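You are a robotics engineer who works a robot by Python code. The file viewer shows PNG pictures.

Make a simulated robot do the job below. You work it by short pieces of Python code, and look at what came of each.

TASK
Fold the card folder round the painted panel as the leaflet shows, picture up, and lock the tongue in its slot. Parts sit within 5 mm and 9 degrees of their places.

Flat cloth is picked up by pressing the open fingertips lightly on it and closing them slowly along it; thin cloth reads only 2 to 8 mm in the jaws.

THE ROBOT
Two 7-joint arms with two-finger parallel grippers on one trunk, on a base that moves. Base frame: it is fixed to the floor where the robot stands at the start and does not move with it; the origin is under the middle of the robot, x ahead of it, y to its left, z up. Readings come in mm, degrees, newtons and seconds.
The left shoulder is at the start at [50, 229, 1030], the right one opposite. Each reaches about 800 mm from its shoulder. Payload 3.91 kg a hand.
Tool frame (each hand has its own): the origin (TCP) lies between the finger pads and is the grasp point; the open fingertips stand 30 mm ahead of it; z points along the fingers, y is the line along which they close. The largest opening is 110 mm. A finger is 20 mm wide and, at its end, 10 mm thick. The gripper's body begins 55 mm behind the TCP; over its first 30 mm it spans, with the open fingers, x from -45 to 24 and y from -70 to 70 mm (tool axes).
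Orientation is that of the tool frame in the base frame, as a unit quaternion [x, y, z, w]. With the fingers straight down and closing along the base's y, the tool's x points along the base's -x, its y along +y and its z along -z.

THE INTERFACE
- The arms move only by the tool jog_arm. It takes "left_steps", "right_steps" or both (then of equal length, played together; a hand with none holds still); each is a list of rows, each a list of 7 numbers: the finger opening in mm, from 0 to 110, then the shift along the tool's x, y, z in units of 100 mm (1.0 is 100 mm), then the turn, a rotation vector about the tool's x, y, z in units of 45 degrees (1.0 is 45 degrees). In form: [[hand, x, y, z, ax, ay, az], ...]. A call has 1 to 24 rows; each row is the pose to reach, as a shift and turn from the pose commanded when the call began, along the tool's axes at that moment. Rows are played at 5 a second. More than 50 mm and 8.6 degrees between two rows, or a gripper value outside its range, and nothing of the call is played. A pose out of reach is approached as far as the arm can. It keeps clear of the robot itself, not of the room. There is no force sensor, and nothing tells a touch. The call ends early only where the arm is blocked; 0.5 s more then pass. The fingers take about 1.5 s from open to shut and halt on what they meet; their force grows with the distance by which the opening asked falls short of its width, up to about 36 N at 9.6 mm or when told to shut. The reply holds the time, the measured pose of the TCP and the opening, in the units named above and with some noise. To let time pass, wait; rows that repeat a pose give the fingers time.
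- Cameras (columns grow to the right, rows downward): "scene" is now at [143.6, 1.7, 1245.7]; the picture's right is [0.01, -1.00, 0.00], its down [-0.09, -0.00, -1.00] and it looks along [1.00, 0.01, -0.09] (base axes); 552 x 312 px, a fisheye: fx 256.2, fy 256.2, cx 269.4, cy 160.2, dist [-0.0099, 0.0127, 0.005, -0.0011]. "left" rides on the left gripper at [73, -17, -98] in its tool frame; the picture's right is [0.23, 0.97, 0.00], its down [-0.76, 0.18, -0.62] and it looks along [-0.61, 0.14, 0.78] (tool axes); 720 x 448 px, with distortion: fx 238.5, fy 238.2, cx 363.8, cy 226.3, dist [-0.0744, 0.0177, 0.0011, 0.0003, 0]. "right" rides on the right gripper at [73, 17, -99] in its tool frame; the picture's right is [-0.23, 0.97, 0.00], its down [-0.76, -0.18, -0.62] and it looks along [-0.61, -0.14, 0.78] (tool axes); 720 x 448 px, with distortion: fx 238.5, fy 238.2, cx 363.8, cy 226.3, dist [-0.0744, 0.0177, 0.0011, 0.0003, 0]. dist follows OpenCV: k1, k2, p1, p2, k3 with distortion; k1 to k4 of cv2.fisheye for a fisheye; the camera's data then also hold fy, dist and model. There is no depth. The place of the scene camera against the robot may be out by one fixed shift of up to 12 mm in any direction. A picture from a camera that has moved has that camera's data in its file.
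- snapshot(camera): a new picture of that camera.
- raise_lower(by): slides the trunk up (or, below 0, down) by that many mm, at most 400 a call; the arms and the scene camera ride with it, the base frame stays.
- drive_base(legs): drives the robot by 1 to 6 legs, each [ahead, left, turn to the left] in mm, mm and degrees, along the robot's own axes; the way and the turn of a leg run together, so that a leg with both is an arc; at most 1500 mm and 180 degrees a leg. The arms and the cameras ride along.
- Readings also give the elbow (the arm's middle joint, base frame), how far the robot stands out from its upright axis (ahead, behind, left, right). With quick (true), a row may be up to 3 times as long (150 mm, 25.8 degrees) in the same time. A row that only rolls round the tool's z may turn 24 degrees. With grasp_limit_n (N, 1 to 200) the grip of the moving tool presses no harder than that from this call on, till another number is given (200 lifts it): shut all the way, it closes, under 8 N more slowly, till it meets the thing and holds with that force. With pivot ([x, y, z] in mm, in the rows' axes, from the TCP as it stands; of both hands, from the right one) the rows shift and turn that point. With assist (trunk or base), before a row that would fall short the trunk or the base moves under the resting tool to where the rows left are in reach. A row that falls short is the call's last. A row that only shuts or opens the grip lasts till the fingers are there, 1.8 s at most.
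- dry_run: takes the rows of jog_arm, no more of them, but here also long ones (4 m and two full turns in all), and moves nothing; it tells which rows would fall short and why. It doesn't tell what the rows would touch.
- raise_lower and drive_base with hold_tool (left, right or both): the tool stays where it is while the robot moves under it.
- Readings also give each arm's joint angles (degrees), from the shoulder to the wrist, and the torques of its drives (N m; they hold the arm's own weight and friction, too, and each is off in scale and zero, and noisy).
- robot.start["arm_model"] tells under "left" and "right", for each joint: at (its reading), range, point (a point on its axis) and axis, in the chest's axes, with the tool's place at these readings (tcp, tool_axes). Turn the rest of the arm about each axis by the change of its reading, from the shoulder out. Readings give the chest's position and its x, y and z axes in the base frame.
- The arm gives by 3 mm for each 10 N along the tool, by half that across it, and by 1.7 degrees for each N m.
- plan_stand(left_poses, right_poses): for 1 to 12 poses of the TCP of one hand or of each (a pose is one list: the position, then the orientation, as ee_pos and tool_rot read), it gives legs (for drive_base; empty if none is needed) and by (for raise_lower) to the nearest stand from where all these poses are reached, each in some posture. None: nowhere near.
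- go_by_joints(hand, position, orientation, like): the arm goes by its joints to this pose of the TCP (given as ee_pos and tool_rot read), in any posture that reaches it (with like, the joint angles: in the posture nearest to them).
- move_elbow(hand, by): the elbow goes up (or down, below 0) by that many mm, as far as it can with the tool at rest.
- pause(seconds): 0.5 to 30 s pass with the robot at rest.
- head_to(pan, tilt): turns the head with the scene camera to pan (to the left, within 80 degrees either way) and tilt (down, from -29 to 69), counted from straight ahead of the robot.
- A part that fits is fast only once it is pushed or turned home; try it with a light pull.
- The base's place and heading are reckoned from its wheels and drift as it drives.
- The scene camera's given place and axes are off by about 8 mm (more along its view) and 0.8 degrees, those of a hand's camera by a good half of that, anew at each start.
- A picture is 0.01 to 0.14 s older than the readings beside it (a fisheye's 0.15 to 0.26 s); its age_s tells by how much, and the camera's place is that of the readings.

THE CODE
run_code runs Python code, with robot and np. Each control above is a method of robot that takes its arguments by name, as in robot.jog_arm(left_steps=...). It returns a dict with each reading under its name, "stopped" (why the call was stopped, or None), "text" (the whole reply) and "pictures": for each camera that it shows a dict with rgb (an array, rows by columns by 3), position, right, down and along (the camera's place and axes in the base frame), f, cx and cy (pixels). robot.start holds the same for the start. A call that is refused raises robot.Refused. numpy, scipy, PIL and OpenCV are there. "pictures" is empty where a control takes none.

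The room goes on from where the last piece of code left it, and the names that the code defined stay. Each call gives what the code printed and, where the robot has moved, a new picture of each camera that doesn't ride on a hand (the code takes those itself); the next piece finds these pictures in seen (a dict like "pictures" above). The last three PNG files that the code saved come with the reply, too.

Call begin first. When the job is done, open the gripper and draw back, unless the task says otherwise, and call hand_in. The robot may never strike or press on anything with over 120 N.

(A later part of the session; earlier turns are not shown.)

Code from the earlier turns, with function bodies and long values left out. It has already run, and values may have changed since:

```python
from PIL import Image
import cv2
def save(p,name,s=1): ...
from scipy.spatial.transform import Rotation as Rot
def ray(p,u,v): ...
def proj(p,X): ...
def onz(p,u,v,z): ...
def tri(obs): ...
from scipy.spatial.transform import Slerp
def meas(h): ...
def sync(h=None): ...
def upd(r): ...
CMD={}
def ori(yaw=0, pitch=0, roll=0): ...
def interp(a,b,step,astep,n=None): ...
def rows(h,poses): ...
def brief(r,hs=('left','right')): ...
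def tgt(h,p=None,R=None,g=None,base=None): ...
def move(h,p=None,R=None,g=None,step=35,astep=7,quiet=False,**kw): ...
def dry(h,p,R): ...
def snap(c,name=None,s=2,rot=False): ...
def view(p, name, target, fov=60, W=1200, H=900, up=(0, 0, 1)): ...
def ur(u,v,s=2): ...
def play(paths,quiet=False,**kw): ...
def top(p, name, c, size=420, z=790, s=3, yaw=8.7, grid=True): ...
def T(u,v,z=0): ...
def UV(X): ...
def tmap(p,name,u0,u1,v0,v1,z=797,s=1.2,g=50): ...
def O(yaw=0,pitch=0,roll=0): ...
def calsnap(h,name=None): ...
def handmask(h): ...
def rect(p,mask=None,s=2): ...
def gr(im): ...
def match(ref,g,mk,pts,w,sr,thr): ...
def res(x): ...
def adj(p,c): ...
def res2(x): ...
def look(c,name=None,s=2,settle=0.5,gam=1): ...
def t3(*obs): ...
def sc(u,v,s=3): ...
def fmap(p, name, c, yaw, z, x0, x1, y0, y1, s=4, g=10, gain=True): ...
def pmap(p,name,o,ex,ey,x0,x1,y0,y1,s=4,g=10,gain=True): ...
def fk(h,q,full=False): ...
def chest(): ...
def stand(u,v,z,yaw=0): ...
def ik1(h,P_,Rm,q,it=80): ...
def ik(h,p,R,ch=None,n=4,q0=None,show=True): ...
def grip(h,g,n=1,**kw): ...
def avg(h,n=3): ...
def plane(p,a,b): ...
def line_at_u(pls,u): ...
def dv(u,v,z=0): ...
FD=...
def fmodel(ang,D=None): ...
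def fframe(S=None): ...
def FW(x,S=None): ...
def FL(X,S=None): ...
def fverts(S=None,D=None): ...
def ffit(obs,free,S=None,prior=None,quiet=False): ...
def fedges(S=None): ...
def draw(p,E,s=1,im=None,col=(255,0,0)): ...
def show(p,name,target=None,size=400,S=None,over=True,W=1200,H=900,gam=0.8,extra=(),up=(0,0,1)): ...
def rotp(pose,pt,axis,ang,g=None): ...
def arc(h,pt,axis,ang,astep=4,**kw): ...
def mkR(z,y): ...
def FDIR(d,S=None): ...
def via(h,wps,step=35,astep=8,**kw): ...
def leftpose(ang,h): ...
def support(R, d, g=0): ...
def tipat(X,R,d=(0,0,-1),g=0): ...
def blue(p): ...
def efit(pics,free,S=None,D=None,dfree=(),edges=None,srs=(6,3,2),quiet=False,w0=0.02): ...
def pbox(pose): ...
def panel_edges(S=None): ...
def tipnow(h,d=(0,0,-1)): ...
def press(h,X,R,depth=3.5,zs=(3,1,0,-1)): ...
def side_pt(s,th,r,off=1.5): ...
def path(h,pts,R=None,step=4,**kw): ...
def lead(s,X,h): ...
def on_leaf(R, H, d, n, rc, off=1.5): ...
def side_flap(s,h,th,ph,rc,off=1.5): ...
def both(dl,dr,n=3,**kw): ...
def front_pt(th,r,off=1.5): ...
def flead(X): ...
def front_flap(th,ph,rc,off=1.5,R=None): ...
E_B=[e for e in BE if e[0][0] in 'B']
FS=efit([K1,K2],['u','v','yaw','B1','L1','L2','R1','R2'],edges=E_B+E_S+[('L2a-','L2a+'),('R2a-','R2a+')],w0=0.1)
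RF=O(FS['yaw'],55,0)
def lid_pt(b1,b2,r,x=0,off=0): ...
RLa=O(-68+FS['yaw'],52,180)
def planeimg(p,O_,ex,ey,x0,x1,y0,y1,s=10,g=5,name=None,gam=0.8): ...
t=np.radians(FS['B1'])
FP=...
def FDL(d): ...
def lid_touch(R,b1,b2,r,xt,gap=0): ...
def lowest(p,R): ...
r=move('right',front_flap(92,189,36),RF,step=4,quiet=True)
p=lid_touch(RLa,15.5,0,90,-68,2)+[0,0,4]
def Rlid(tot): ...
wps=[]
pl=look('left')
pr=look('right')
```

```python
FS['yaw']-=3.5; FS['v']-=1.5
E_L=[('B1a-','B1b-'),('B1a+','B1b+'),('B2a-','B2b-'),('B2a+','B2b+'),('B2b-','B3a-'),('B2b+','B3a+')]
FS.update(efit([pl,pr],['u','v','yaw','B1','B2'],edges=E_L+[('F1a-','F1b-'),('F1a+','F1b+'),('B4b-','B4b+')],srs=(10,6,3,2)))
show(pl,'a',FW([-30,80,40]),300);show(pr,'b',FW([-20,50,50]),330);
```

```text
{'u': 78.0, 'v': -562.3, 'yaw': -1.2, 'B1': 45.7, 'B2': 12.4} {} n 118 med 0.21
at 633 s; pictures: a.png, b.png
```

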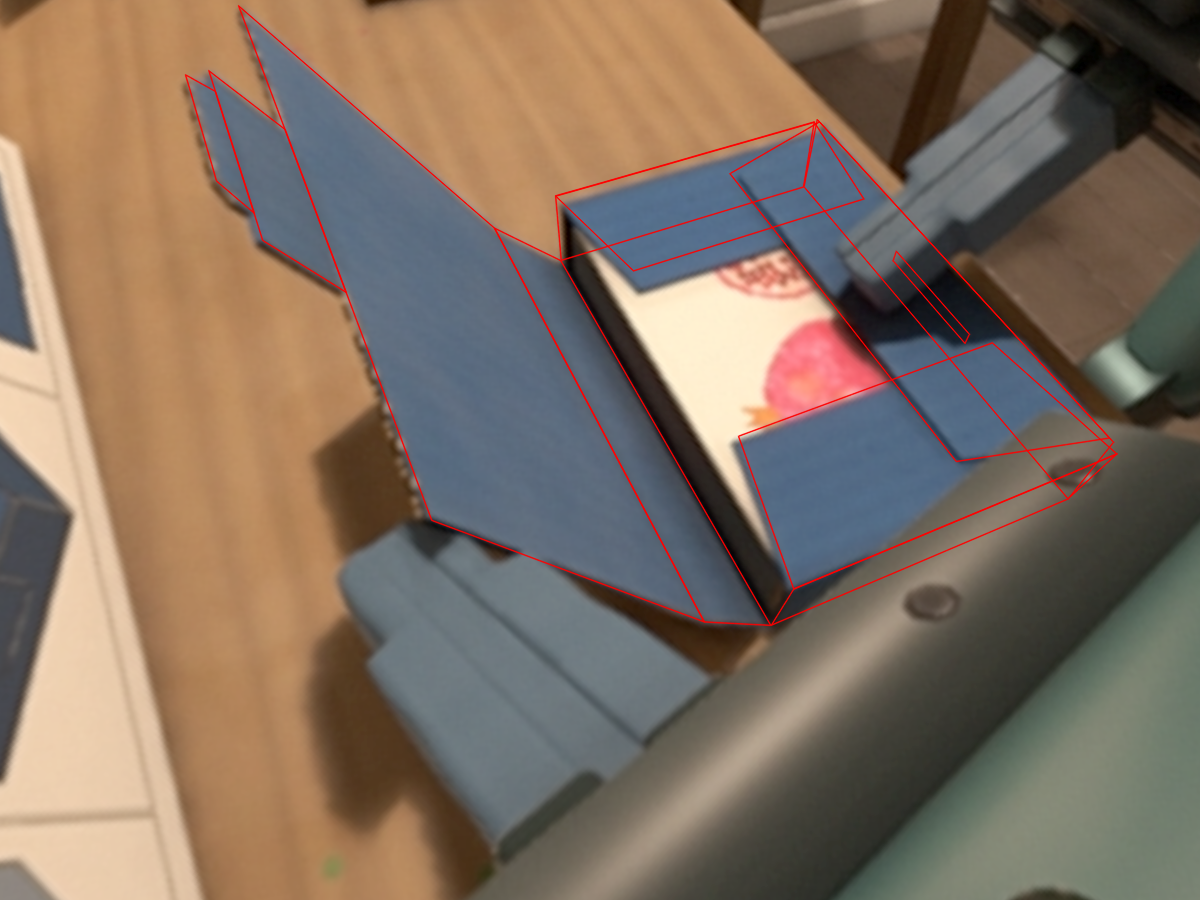

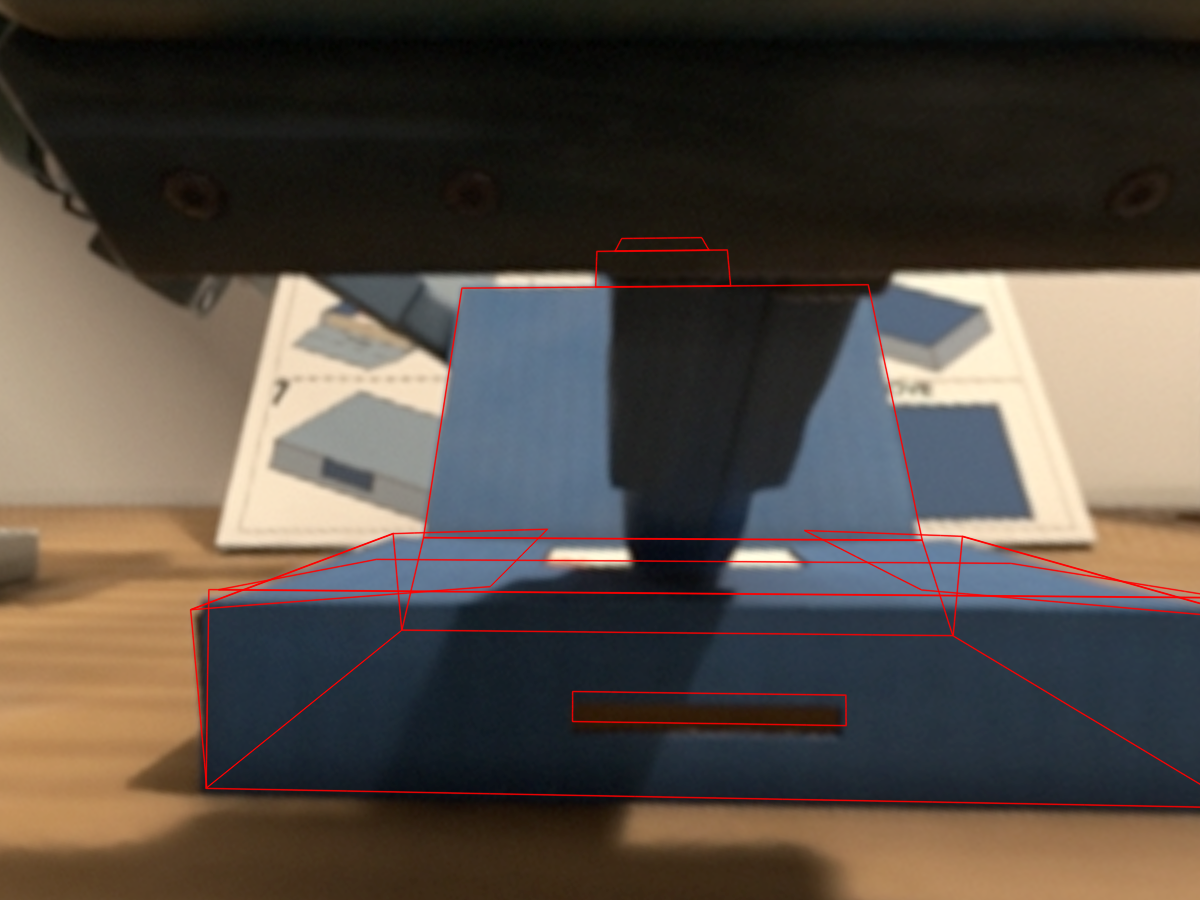

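```python
r=move('right',CMD['right'][0]+[0,0,-1.5],RF,step=4,quiet=True); print(FL(meas('right')[0]),FL(CMD['right'][0]),r['right_joint torques'])
def Rlid(tot): return O(np.interp(tot,[20,58,110],[-68,-76,-100])+FS['yaw'],np.interp(tot,[20,90],[52,62]),180)
wps=[]
for b1,b2,xt in ((52,14,-58),(60,15,-54),(68,16,-48),(76,16,-42),(84,17,-36),(90,18,-30)):
    R=Rlid(b1+b2); wps.append((lid_touch(R,b1,b2,86,xt),R,0))
via('left',wps,step=8,astep=3)
FS.update(B1=90,B2=18)
pl=look('left'); pr=look('right')
FS.update(efit([pl,pr],['u','v','yaw','B1','B2'],edges=E_L+[('F1a-','F1b-'),('F1a+','F1b+'),('B4b-','B4b+')],srs=(10,6,3,2)))
show(pl,'a',FW([-10,40,60]),300); show(pr,'b',FW([0,0,50]),300);
```

```text
[ -2.6 -38.2  52.2] [ -1.3 -38.3  50. ] [8.03, -0.16, 3.86, -0.19, 0.22, -0.2, -0.02]
left pos [729.6 136.8 935.4] err [0.8 0.  2. ] rot err [ 0.1 -0.3  0. ] w 0.1 q [72.7, 17.2, -58.9, 56.0, -61.1, 76.9, -70.2]
{'u': 76.4, 'v': -569.6, 'yaw': -5.3, 'B1': 90.5, 'B2': 18.2} {} n 73 med 0.14
at 638 s; pictures: scene, a.png, b.png
```

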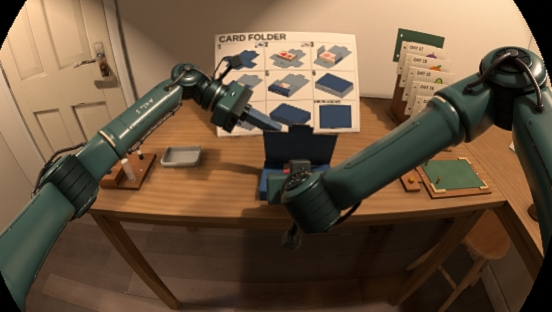

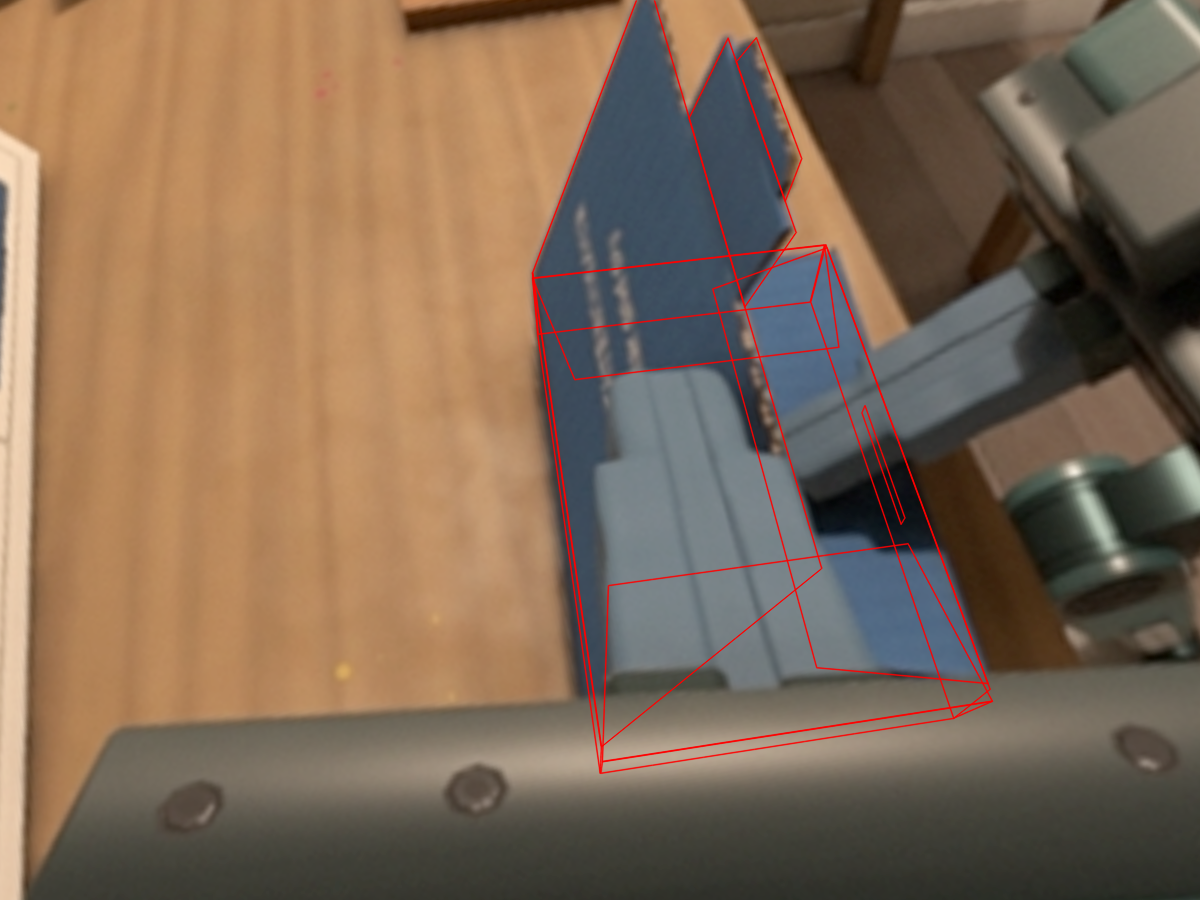

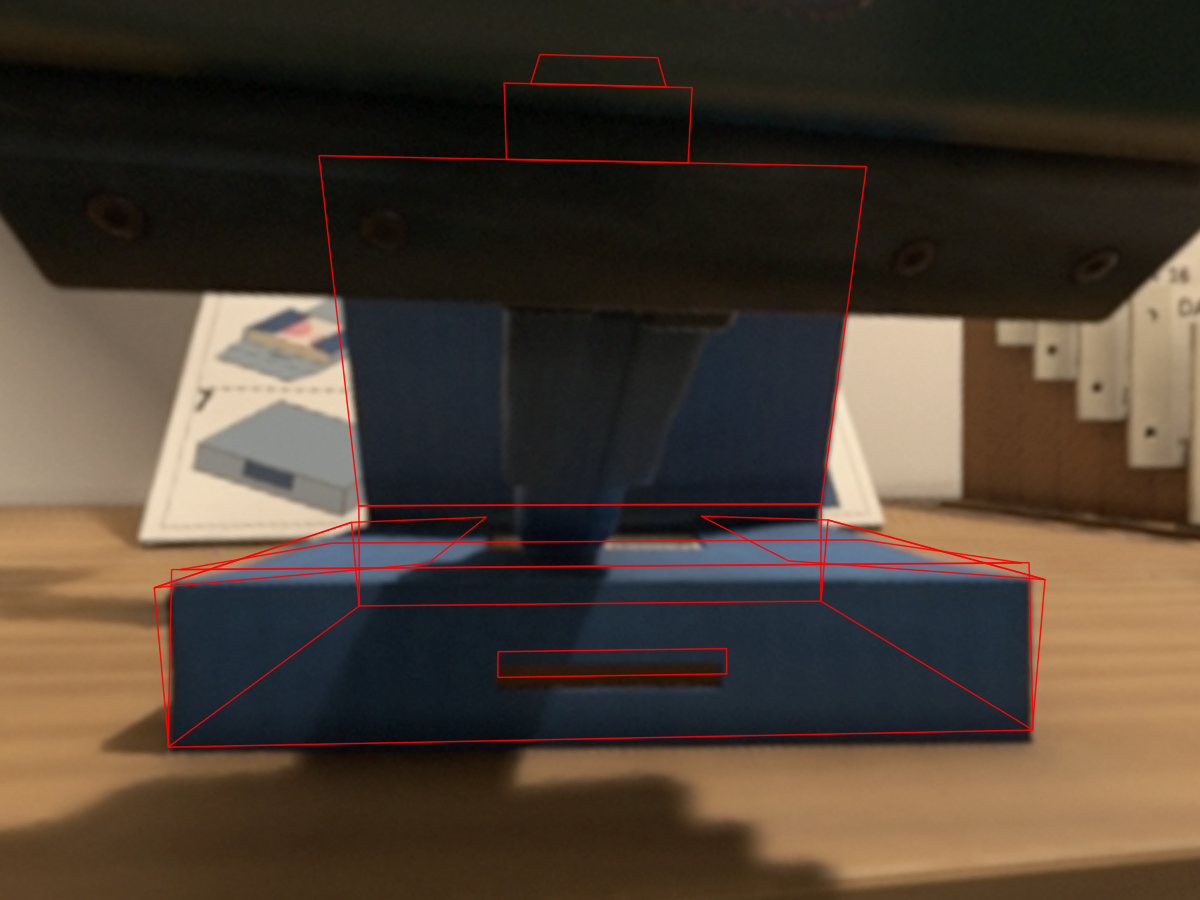

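```python
c=CMD['right']; tipw=c[0]+support(c[1],np.array([0,0,-1.]))
RF2=O(FS['yaw'],76,0)
ik('right',tipat(tipw,RF2),RF2,n=0)
ps=[]
for k in range(1,8):
    R=Slerp([0,1],Rot.concatenate([c[1],RF2]))(k/7); ps.append([tipw-R.apply([10,0,29.5]),R,0])
r=play({'right':ps}); print(tipnow('right'),FL(tipw),r['right_joint torques'])
RLb=O(-100+FS['yaw'],60,180)
xt=FL(CMD['left'][0]+CMD['left'][1].apply([0,0,30]))[0]; print(xt)
wps=[(lid_touch(RLb,92,b2,86,xt),RLb,0) for b2 in (22,28,34,40,45)]
via('left',wps,step=6,astep=3)
FS.update(B1=92,B2=45)
pl=look('left'); pr=look('right')
FS.update(efit([pl,pr],['u','v','yaw','B1','B2'],edges=E_L+[('F1a-','F1b-'),('F1a+','F1b+'),('B4b-','B4b+')],srs=(10,6,3,2)))
show(pl,'a',FW([-10,10,60]),300); show(pr,'b',FW([0,0,30]),300);
```

```text
margin 6 [ 106   -1 -141  115 -156   94  -33] elbow [-103. -714. 1130.]
right pos [651.8  74.6 844.8] err [0.8 0.5 1.6] rot err [ 0.  -1.1 -0.2] w 0.1 q [98.8, 5.8, -134.0, 114.8, -164.4, 99.0, -42.4]
[ -8.6 -17.9  27. ] [ -8.3 -19.   24.9] [7.32, 0.22, 2.81, 0.66, 0.65, -0.66, -0.05]
-39.84888623708851
left pos [693.  135.7 918.2] err [0.7 1.9 1. ] rot err [-0.1  0.2  0.2] w 0.1 q [69.4, 20.8, -60.0, 65.0, -61.5, 77.4, -69.4]
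{'u': 77.1, 'v': -568.7, 'yaw': -5.8, 'B1': 91.9, 'B2': 44.2} {} n 65 med 0.16
at 643 s; pictures: scene, a.png, b.png
```

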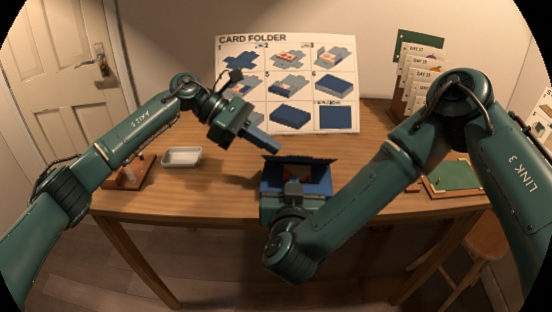

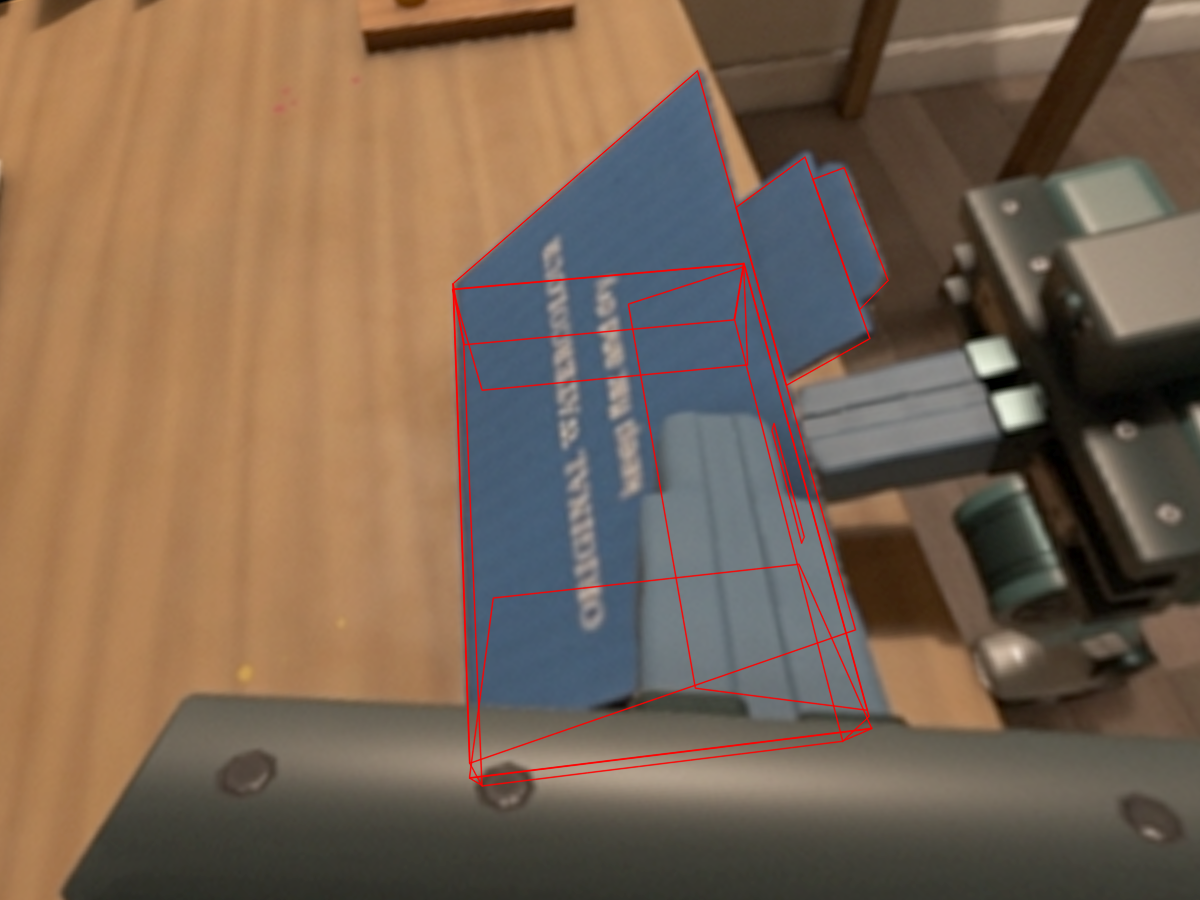

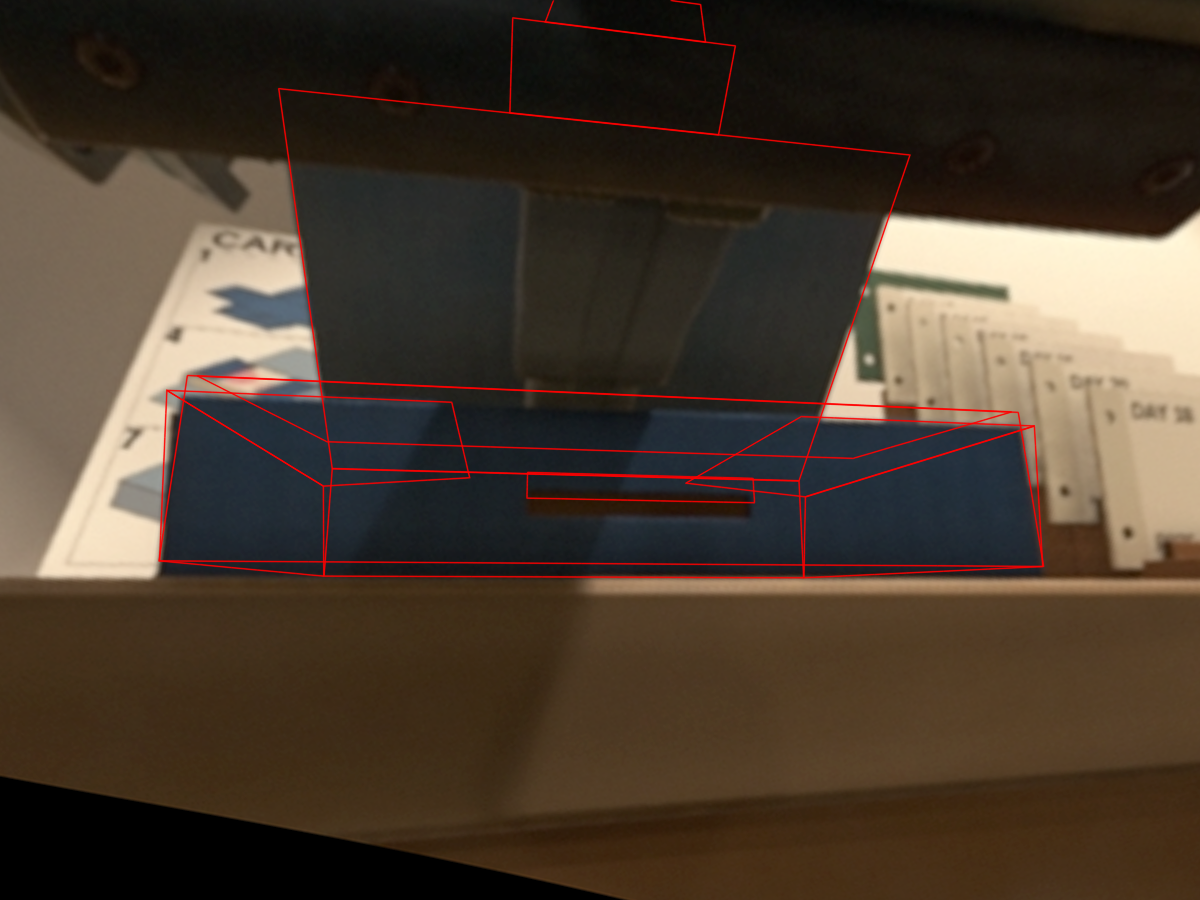

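```python
wps=[(lid_touch(RLb,92,b2,86,xt),RLb,0) for b2 in (50,56,61)]
via('left',wps,step=6,astep=3)
p0=CMD['right'][0]
via('right',[(p0+FDIR([0,-1,6]),RF2,0),(p0+FDIR([0,-6,13]),RF2,0),(p0+FDIR([0,-16,20]),RF2,0),(p0+FDIR([0,-30,20]),RF2,0),(p0+FDIR([0,-55,22]),O(FS['yaw'],72,0),0),(p0+FDIR([8,-85,35]),O(FS['yaw'],62,0),0)],step=7,astep=3)
FS.update(B2=61,F1=70,F2=68,L1=84,R1=84,L2=82,R2=82)
pl=look('left'); pr=look('right')
FS.update(efit([pl,pr],['u','v','yaw','B1','B2'],edges=E_L+[('F1a-','F1b-'),('F1a+','F1b+'),('B4b-','B4b+')],srs=(10,6,3,2)))
show(pl,'a',FW([-10,0,50]),300); show(pr,'b',FW([0,-20,40]),300);
```

```text
left pos [676.8 135.3 900.3] err [0.6 1.3 1.1] rot err [-0.1  0.2  0.2] w 0.1 q [66.3, 23.3, -60.3, 70.1, -62.1, 75.1, -68.9]
right pos [566.8  62.  877.8] err [ 0.3  0.2 -0.4] rot err [-0.  -0.2  0.2] w 0.1 q [109.0, 6.3, -125.2, 132.6, -142.4, 99.3, -39.6]
{'u': 73.1, 'v': -567.2, 'yaw': -5.7, 'B1': 84.9, 'B2': 65.6} {} n 61 med 0.15
at 649 s; pictures: scene, a.png, b.png
```

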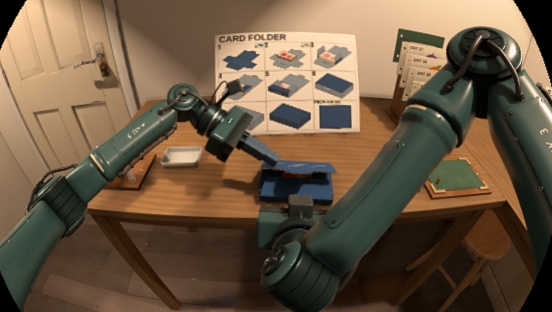

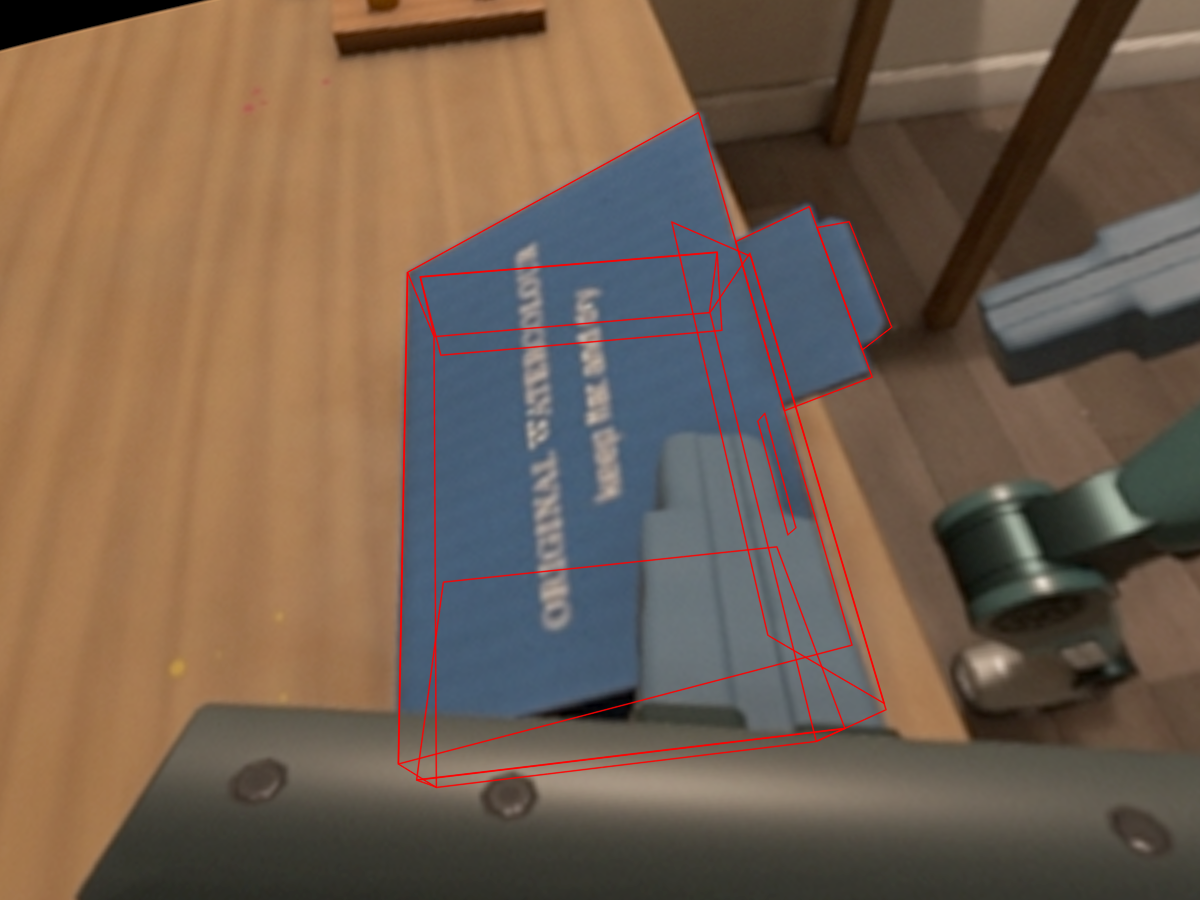

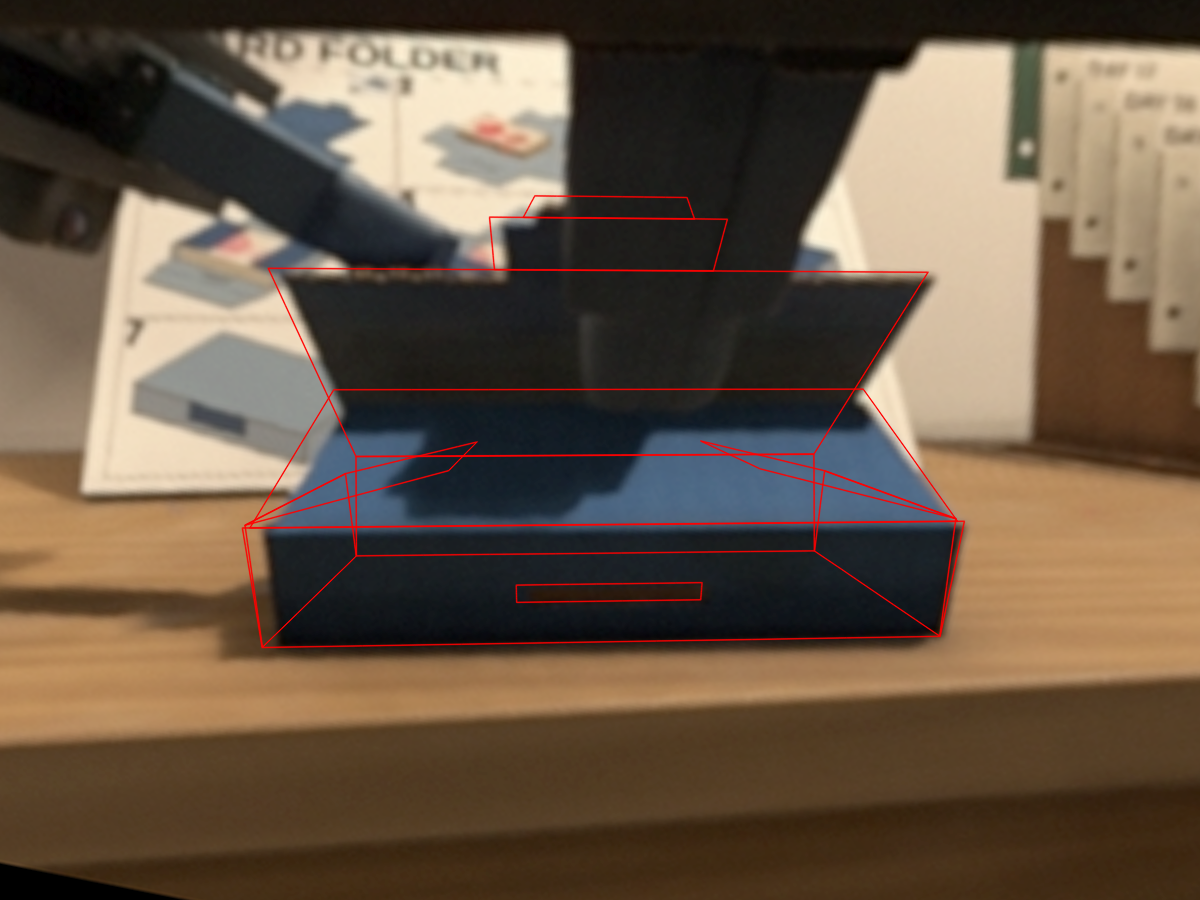

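```python
FS.update(u=76.2,v=-568.3)
wps=[(lid_touch(RLb,92,b2,86,xt),RLb,0) for b2 in (66,71,76)]
via('left',wps,step=5,astep=3)
pr1=look('right'); FS.update(B1=92,B2=76); show(pr1,'c',FW([0,-20,30]),260,over=False)
for b2 in (80,84,87,89,90.5):
    r=move('left',lid_touch(RLb,92,b2,86,xt),RLb,step=4,quiet=True); print(b2,FL(CMD['left'][0]),FL(meas('left')[0]),r['left_joint torques'])
FS.update(B2=88,F1=88,F2=92,L1=88,R1=88,L2=92,R2=92)
pl=look('left'); pr=look('right')
show(pl,'a',FW([-10,-10,30]),260); show(pr,'b',FW([0,-30,25]),240);
```

```text
left pos [665.5 135.7 880.1] err [1.3 2.1 2.3] rot err [-0.1  0.1  0.2] w 0.1 q [63.7, 24.9, -60.7, 73.3, -62.9, 73.2, -69.2]
80 [-65.5 -30.6  70.1] [-66.5 -28.8  71.7] [12.87, 0.15, 4.12, 1.29, 0.52, -0.19, -0.19]
84 [-65.5 -32.   63.6] [-66.9 -30.3  66. ] [12.58, 0.13, 3.86, 1.49, 0.44, -0.04, -0.16]
87 [-65.5 -32.8  58.7] [-67.2 -33.4  62. ] [12.52, 0.26, 3.88, 1.17, 0.38, -0.28, -0.17]
89 [-65.5 -33.1  55.8] [-67.1 -32.6  58.9] [12.4, -0.46, 3.71, 0.86, 0.19, -0.2, -0.18]
90.5 [-65.5 -33.3  53.8] [-67.7 -31.5  57.7] [11.65, 0.01, 3.48, 0.59, -0.01, -0.16, -0.18]
at 656 s; pictures: scene, c.png, a.png, b.png
```

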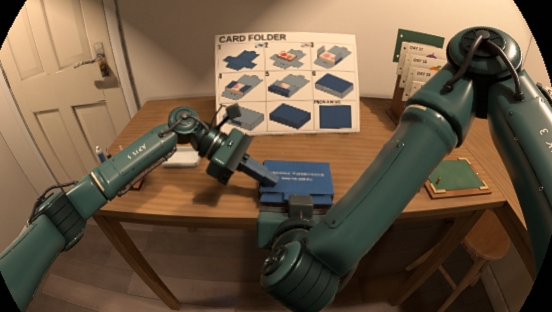

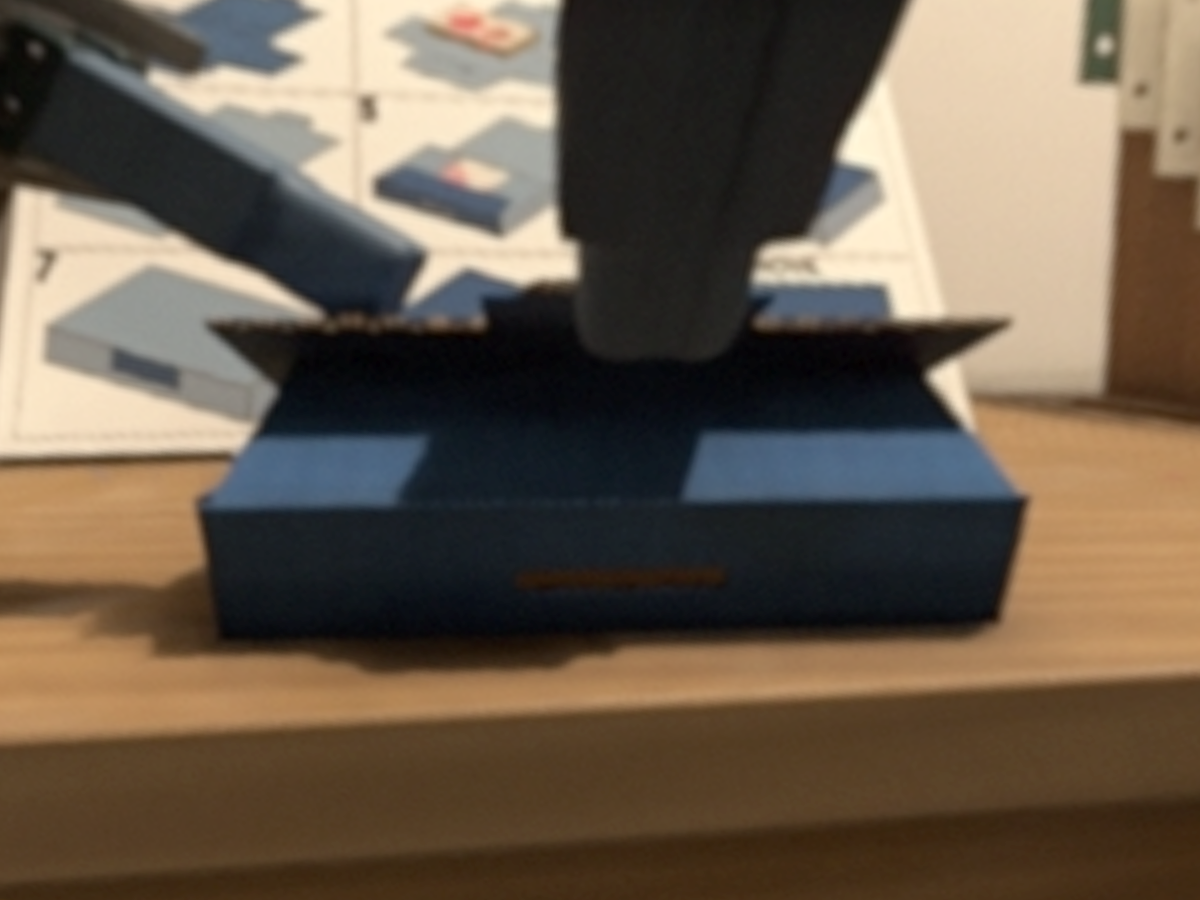

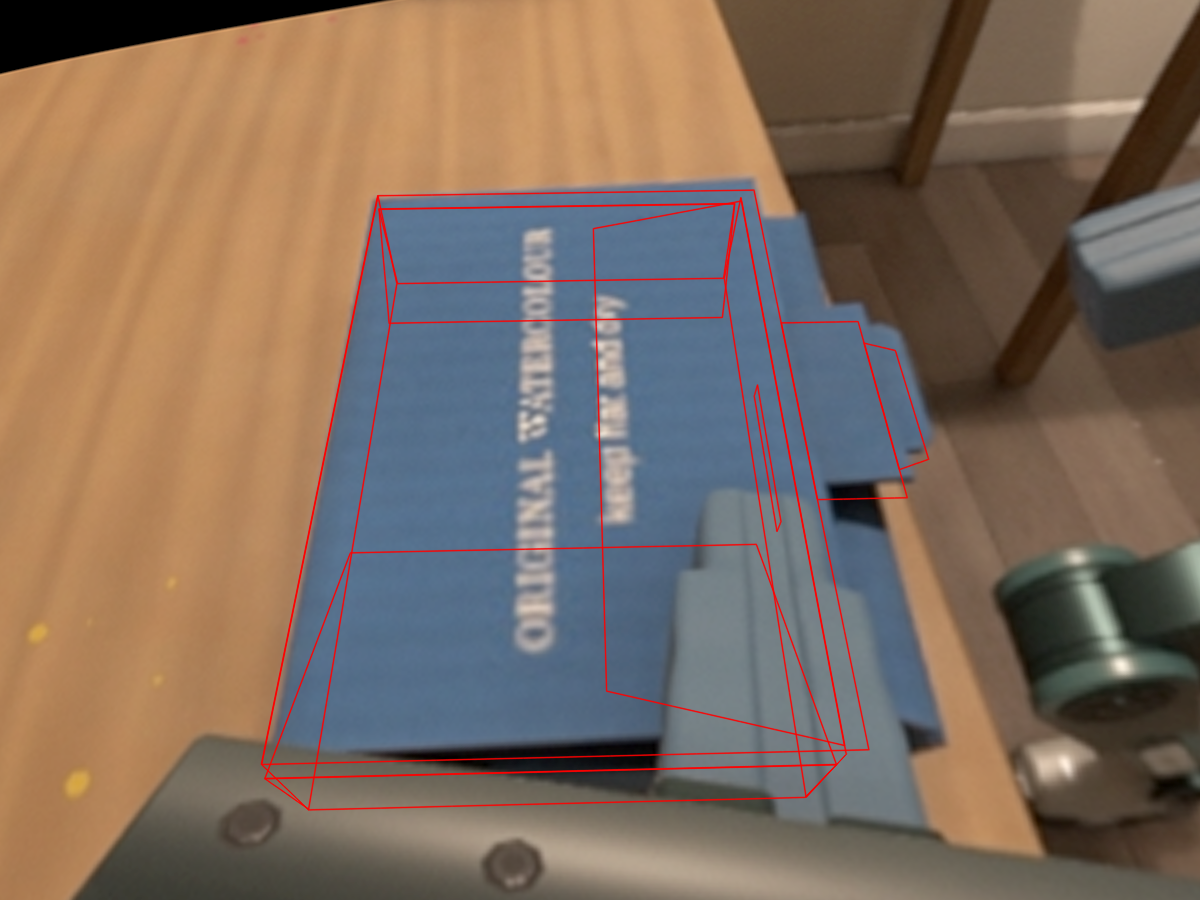

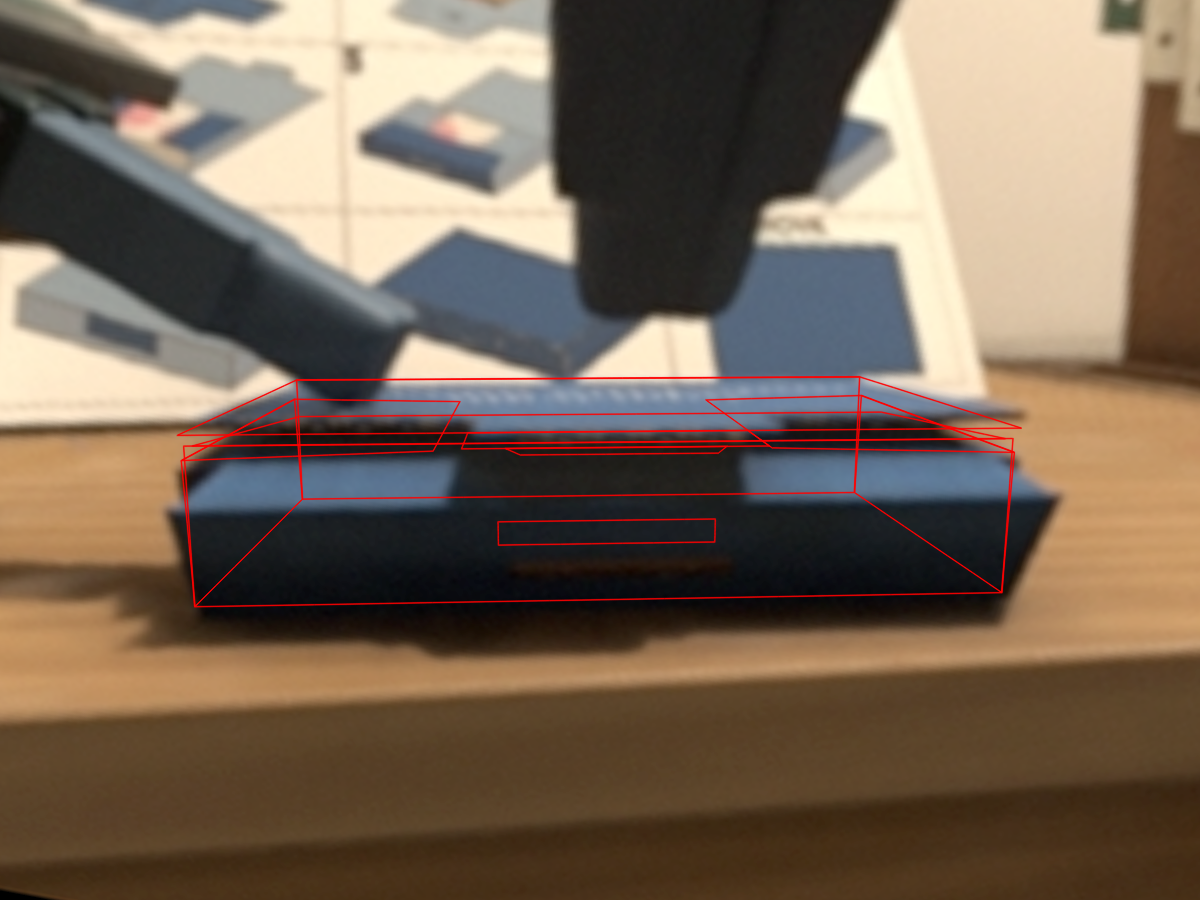

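```python
qa=show(pl,None,FW([-10,-10,30]),260); qb=show(pr,None,FW([0,-30,25]),240)
obs=[(qb,'F1b-',(167,512)),(qb,'F1b+',(1060,497)),(qb,'F1a-',(197,612)),(qb,'F1a+',(1003,600)),(qb,'B2b-',(185,426)),(qb,'B2b+',(1025,413)),
     (qa,'F1b+',(805,216)),(qa,'F1b-',(943,742)),(qa,'B2b+',(753,179)),(qa,'B2a+',(376,197)),(qa,'B3b+',(862,303)),(qa,'B3b-',(913,480))]
S=ffit(obs,['u','v','yaw','F1','B1','B2'])
FS.update(S); FS['F2']=112
show(pl,'a',FW([-10,-10,30]),260); show(pr,'b',FW([0,-30,25]),240);
```

```text
{'u': 76.5, 'v': -568.8, 'yaw': -4.7, 'F1': 47.7, 'B1': 94.1, 'B2': 84.5} res [ 7.4  2.1  5.5 10.5  5.9  3.1  8.6 11.8  0.9  0.9  4.   2.7]
at 656 s; pictures: a.png, b.png
```

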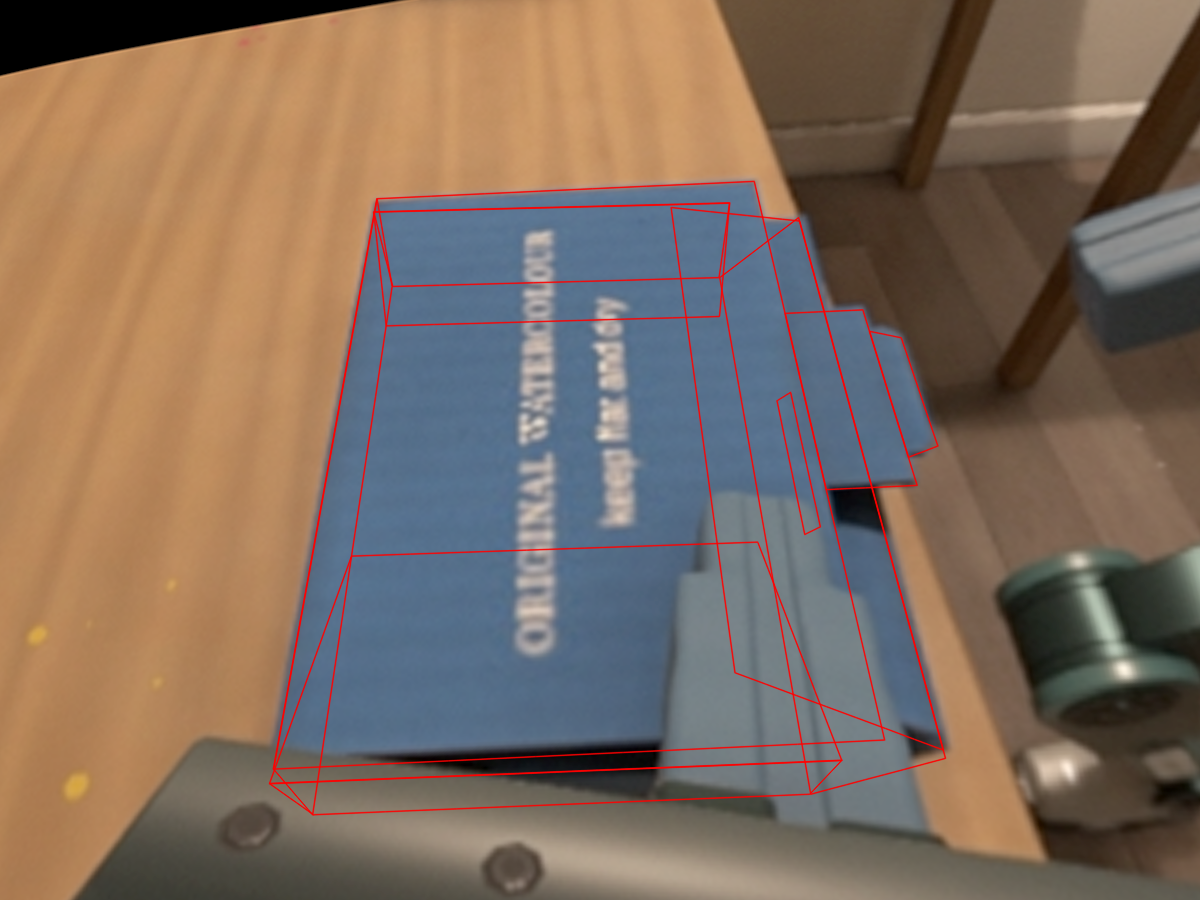

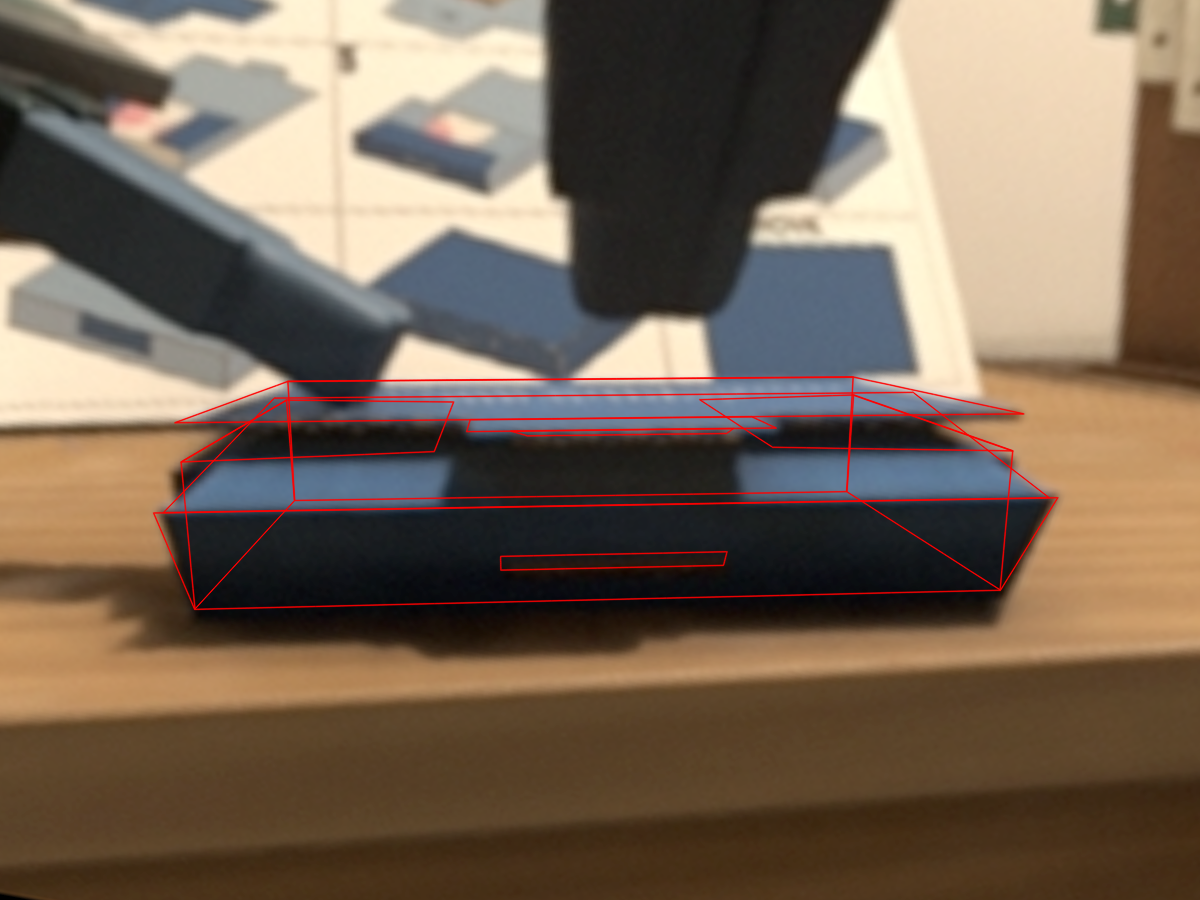

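```python
wps=[(lid_touch(RLb,b1,b2,86,xt),RLb,0) for b1,b2 in ((92,84),(89,80),(85,76),(79,70),(73,64),(66,57),(60,52))]
via('left',wps,step=7,astep=3)
move('left',CMD['left'][0]+FDIR([-40,0,10]),step=15)
FS.update(B1=69,B2=62,F1=70,F2=87,L1=82,R1=82,L2=80,R2=80)
pl=look('left'); pr=look('right')
FS.update(efit([pl,pr],['u','v','yaw','B1','B2','F1','F2'],edges=E_L+[('F1a-','F1b-'),('F1a+','F1b+'),('B4b-','B4b+'),('F2a-','F2b-'),('F2a+','F2b+')],srs=(10,6,3,2)))
show(pl,'a',FW([-10,0,50]),300); show(pr,'b',FW([0,-20,40]),300);
```

```text
left pos [743.  139.7 930.9] err [0.9 1.7 2.1] rot err [-0.   0.2  0.1] w 0.1 q [76.3, 10.7, -59.4, 41.5, -61.1, 85.1, -78.3]
left pos [740.8 179.7 941.6] err [1.6 1.8 2.8] rot err [-0.1  0.1  0.2] w 0.1 q [77.2, 14.4, -58.4, 41.4, -60.1, 88.9, -79.5]
{'u': 77.1, 'v': -568.3, 'yaw': -2.9, 'B1': 79.1, 'B2': 56.8, 'F1': 55.3, 'F2': 89.8} {} n 88 med 0.20
at 662 s; pictures: scene, a.png, b.png
```

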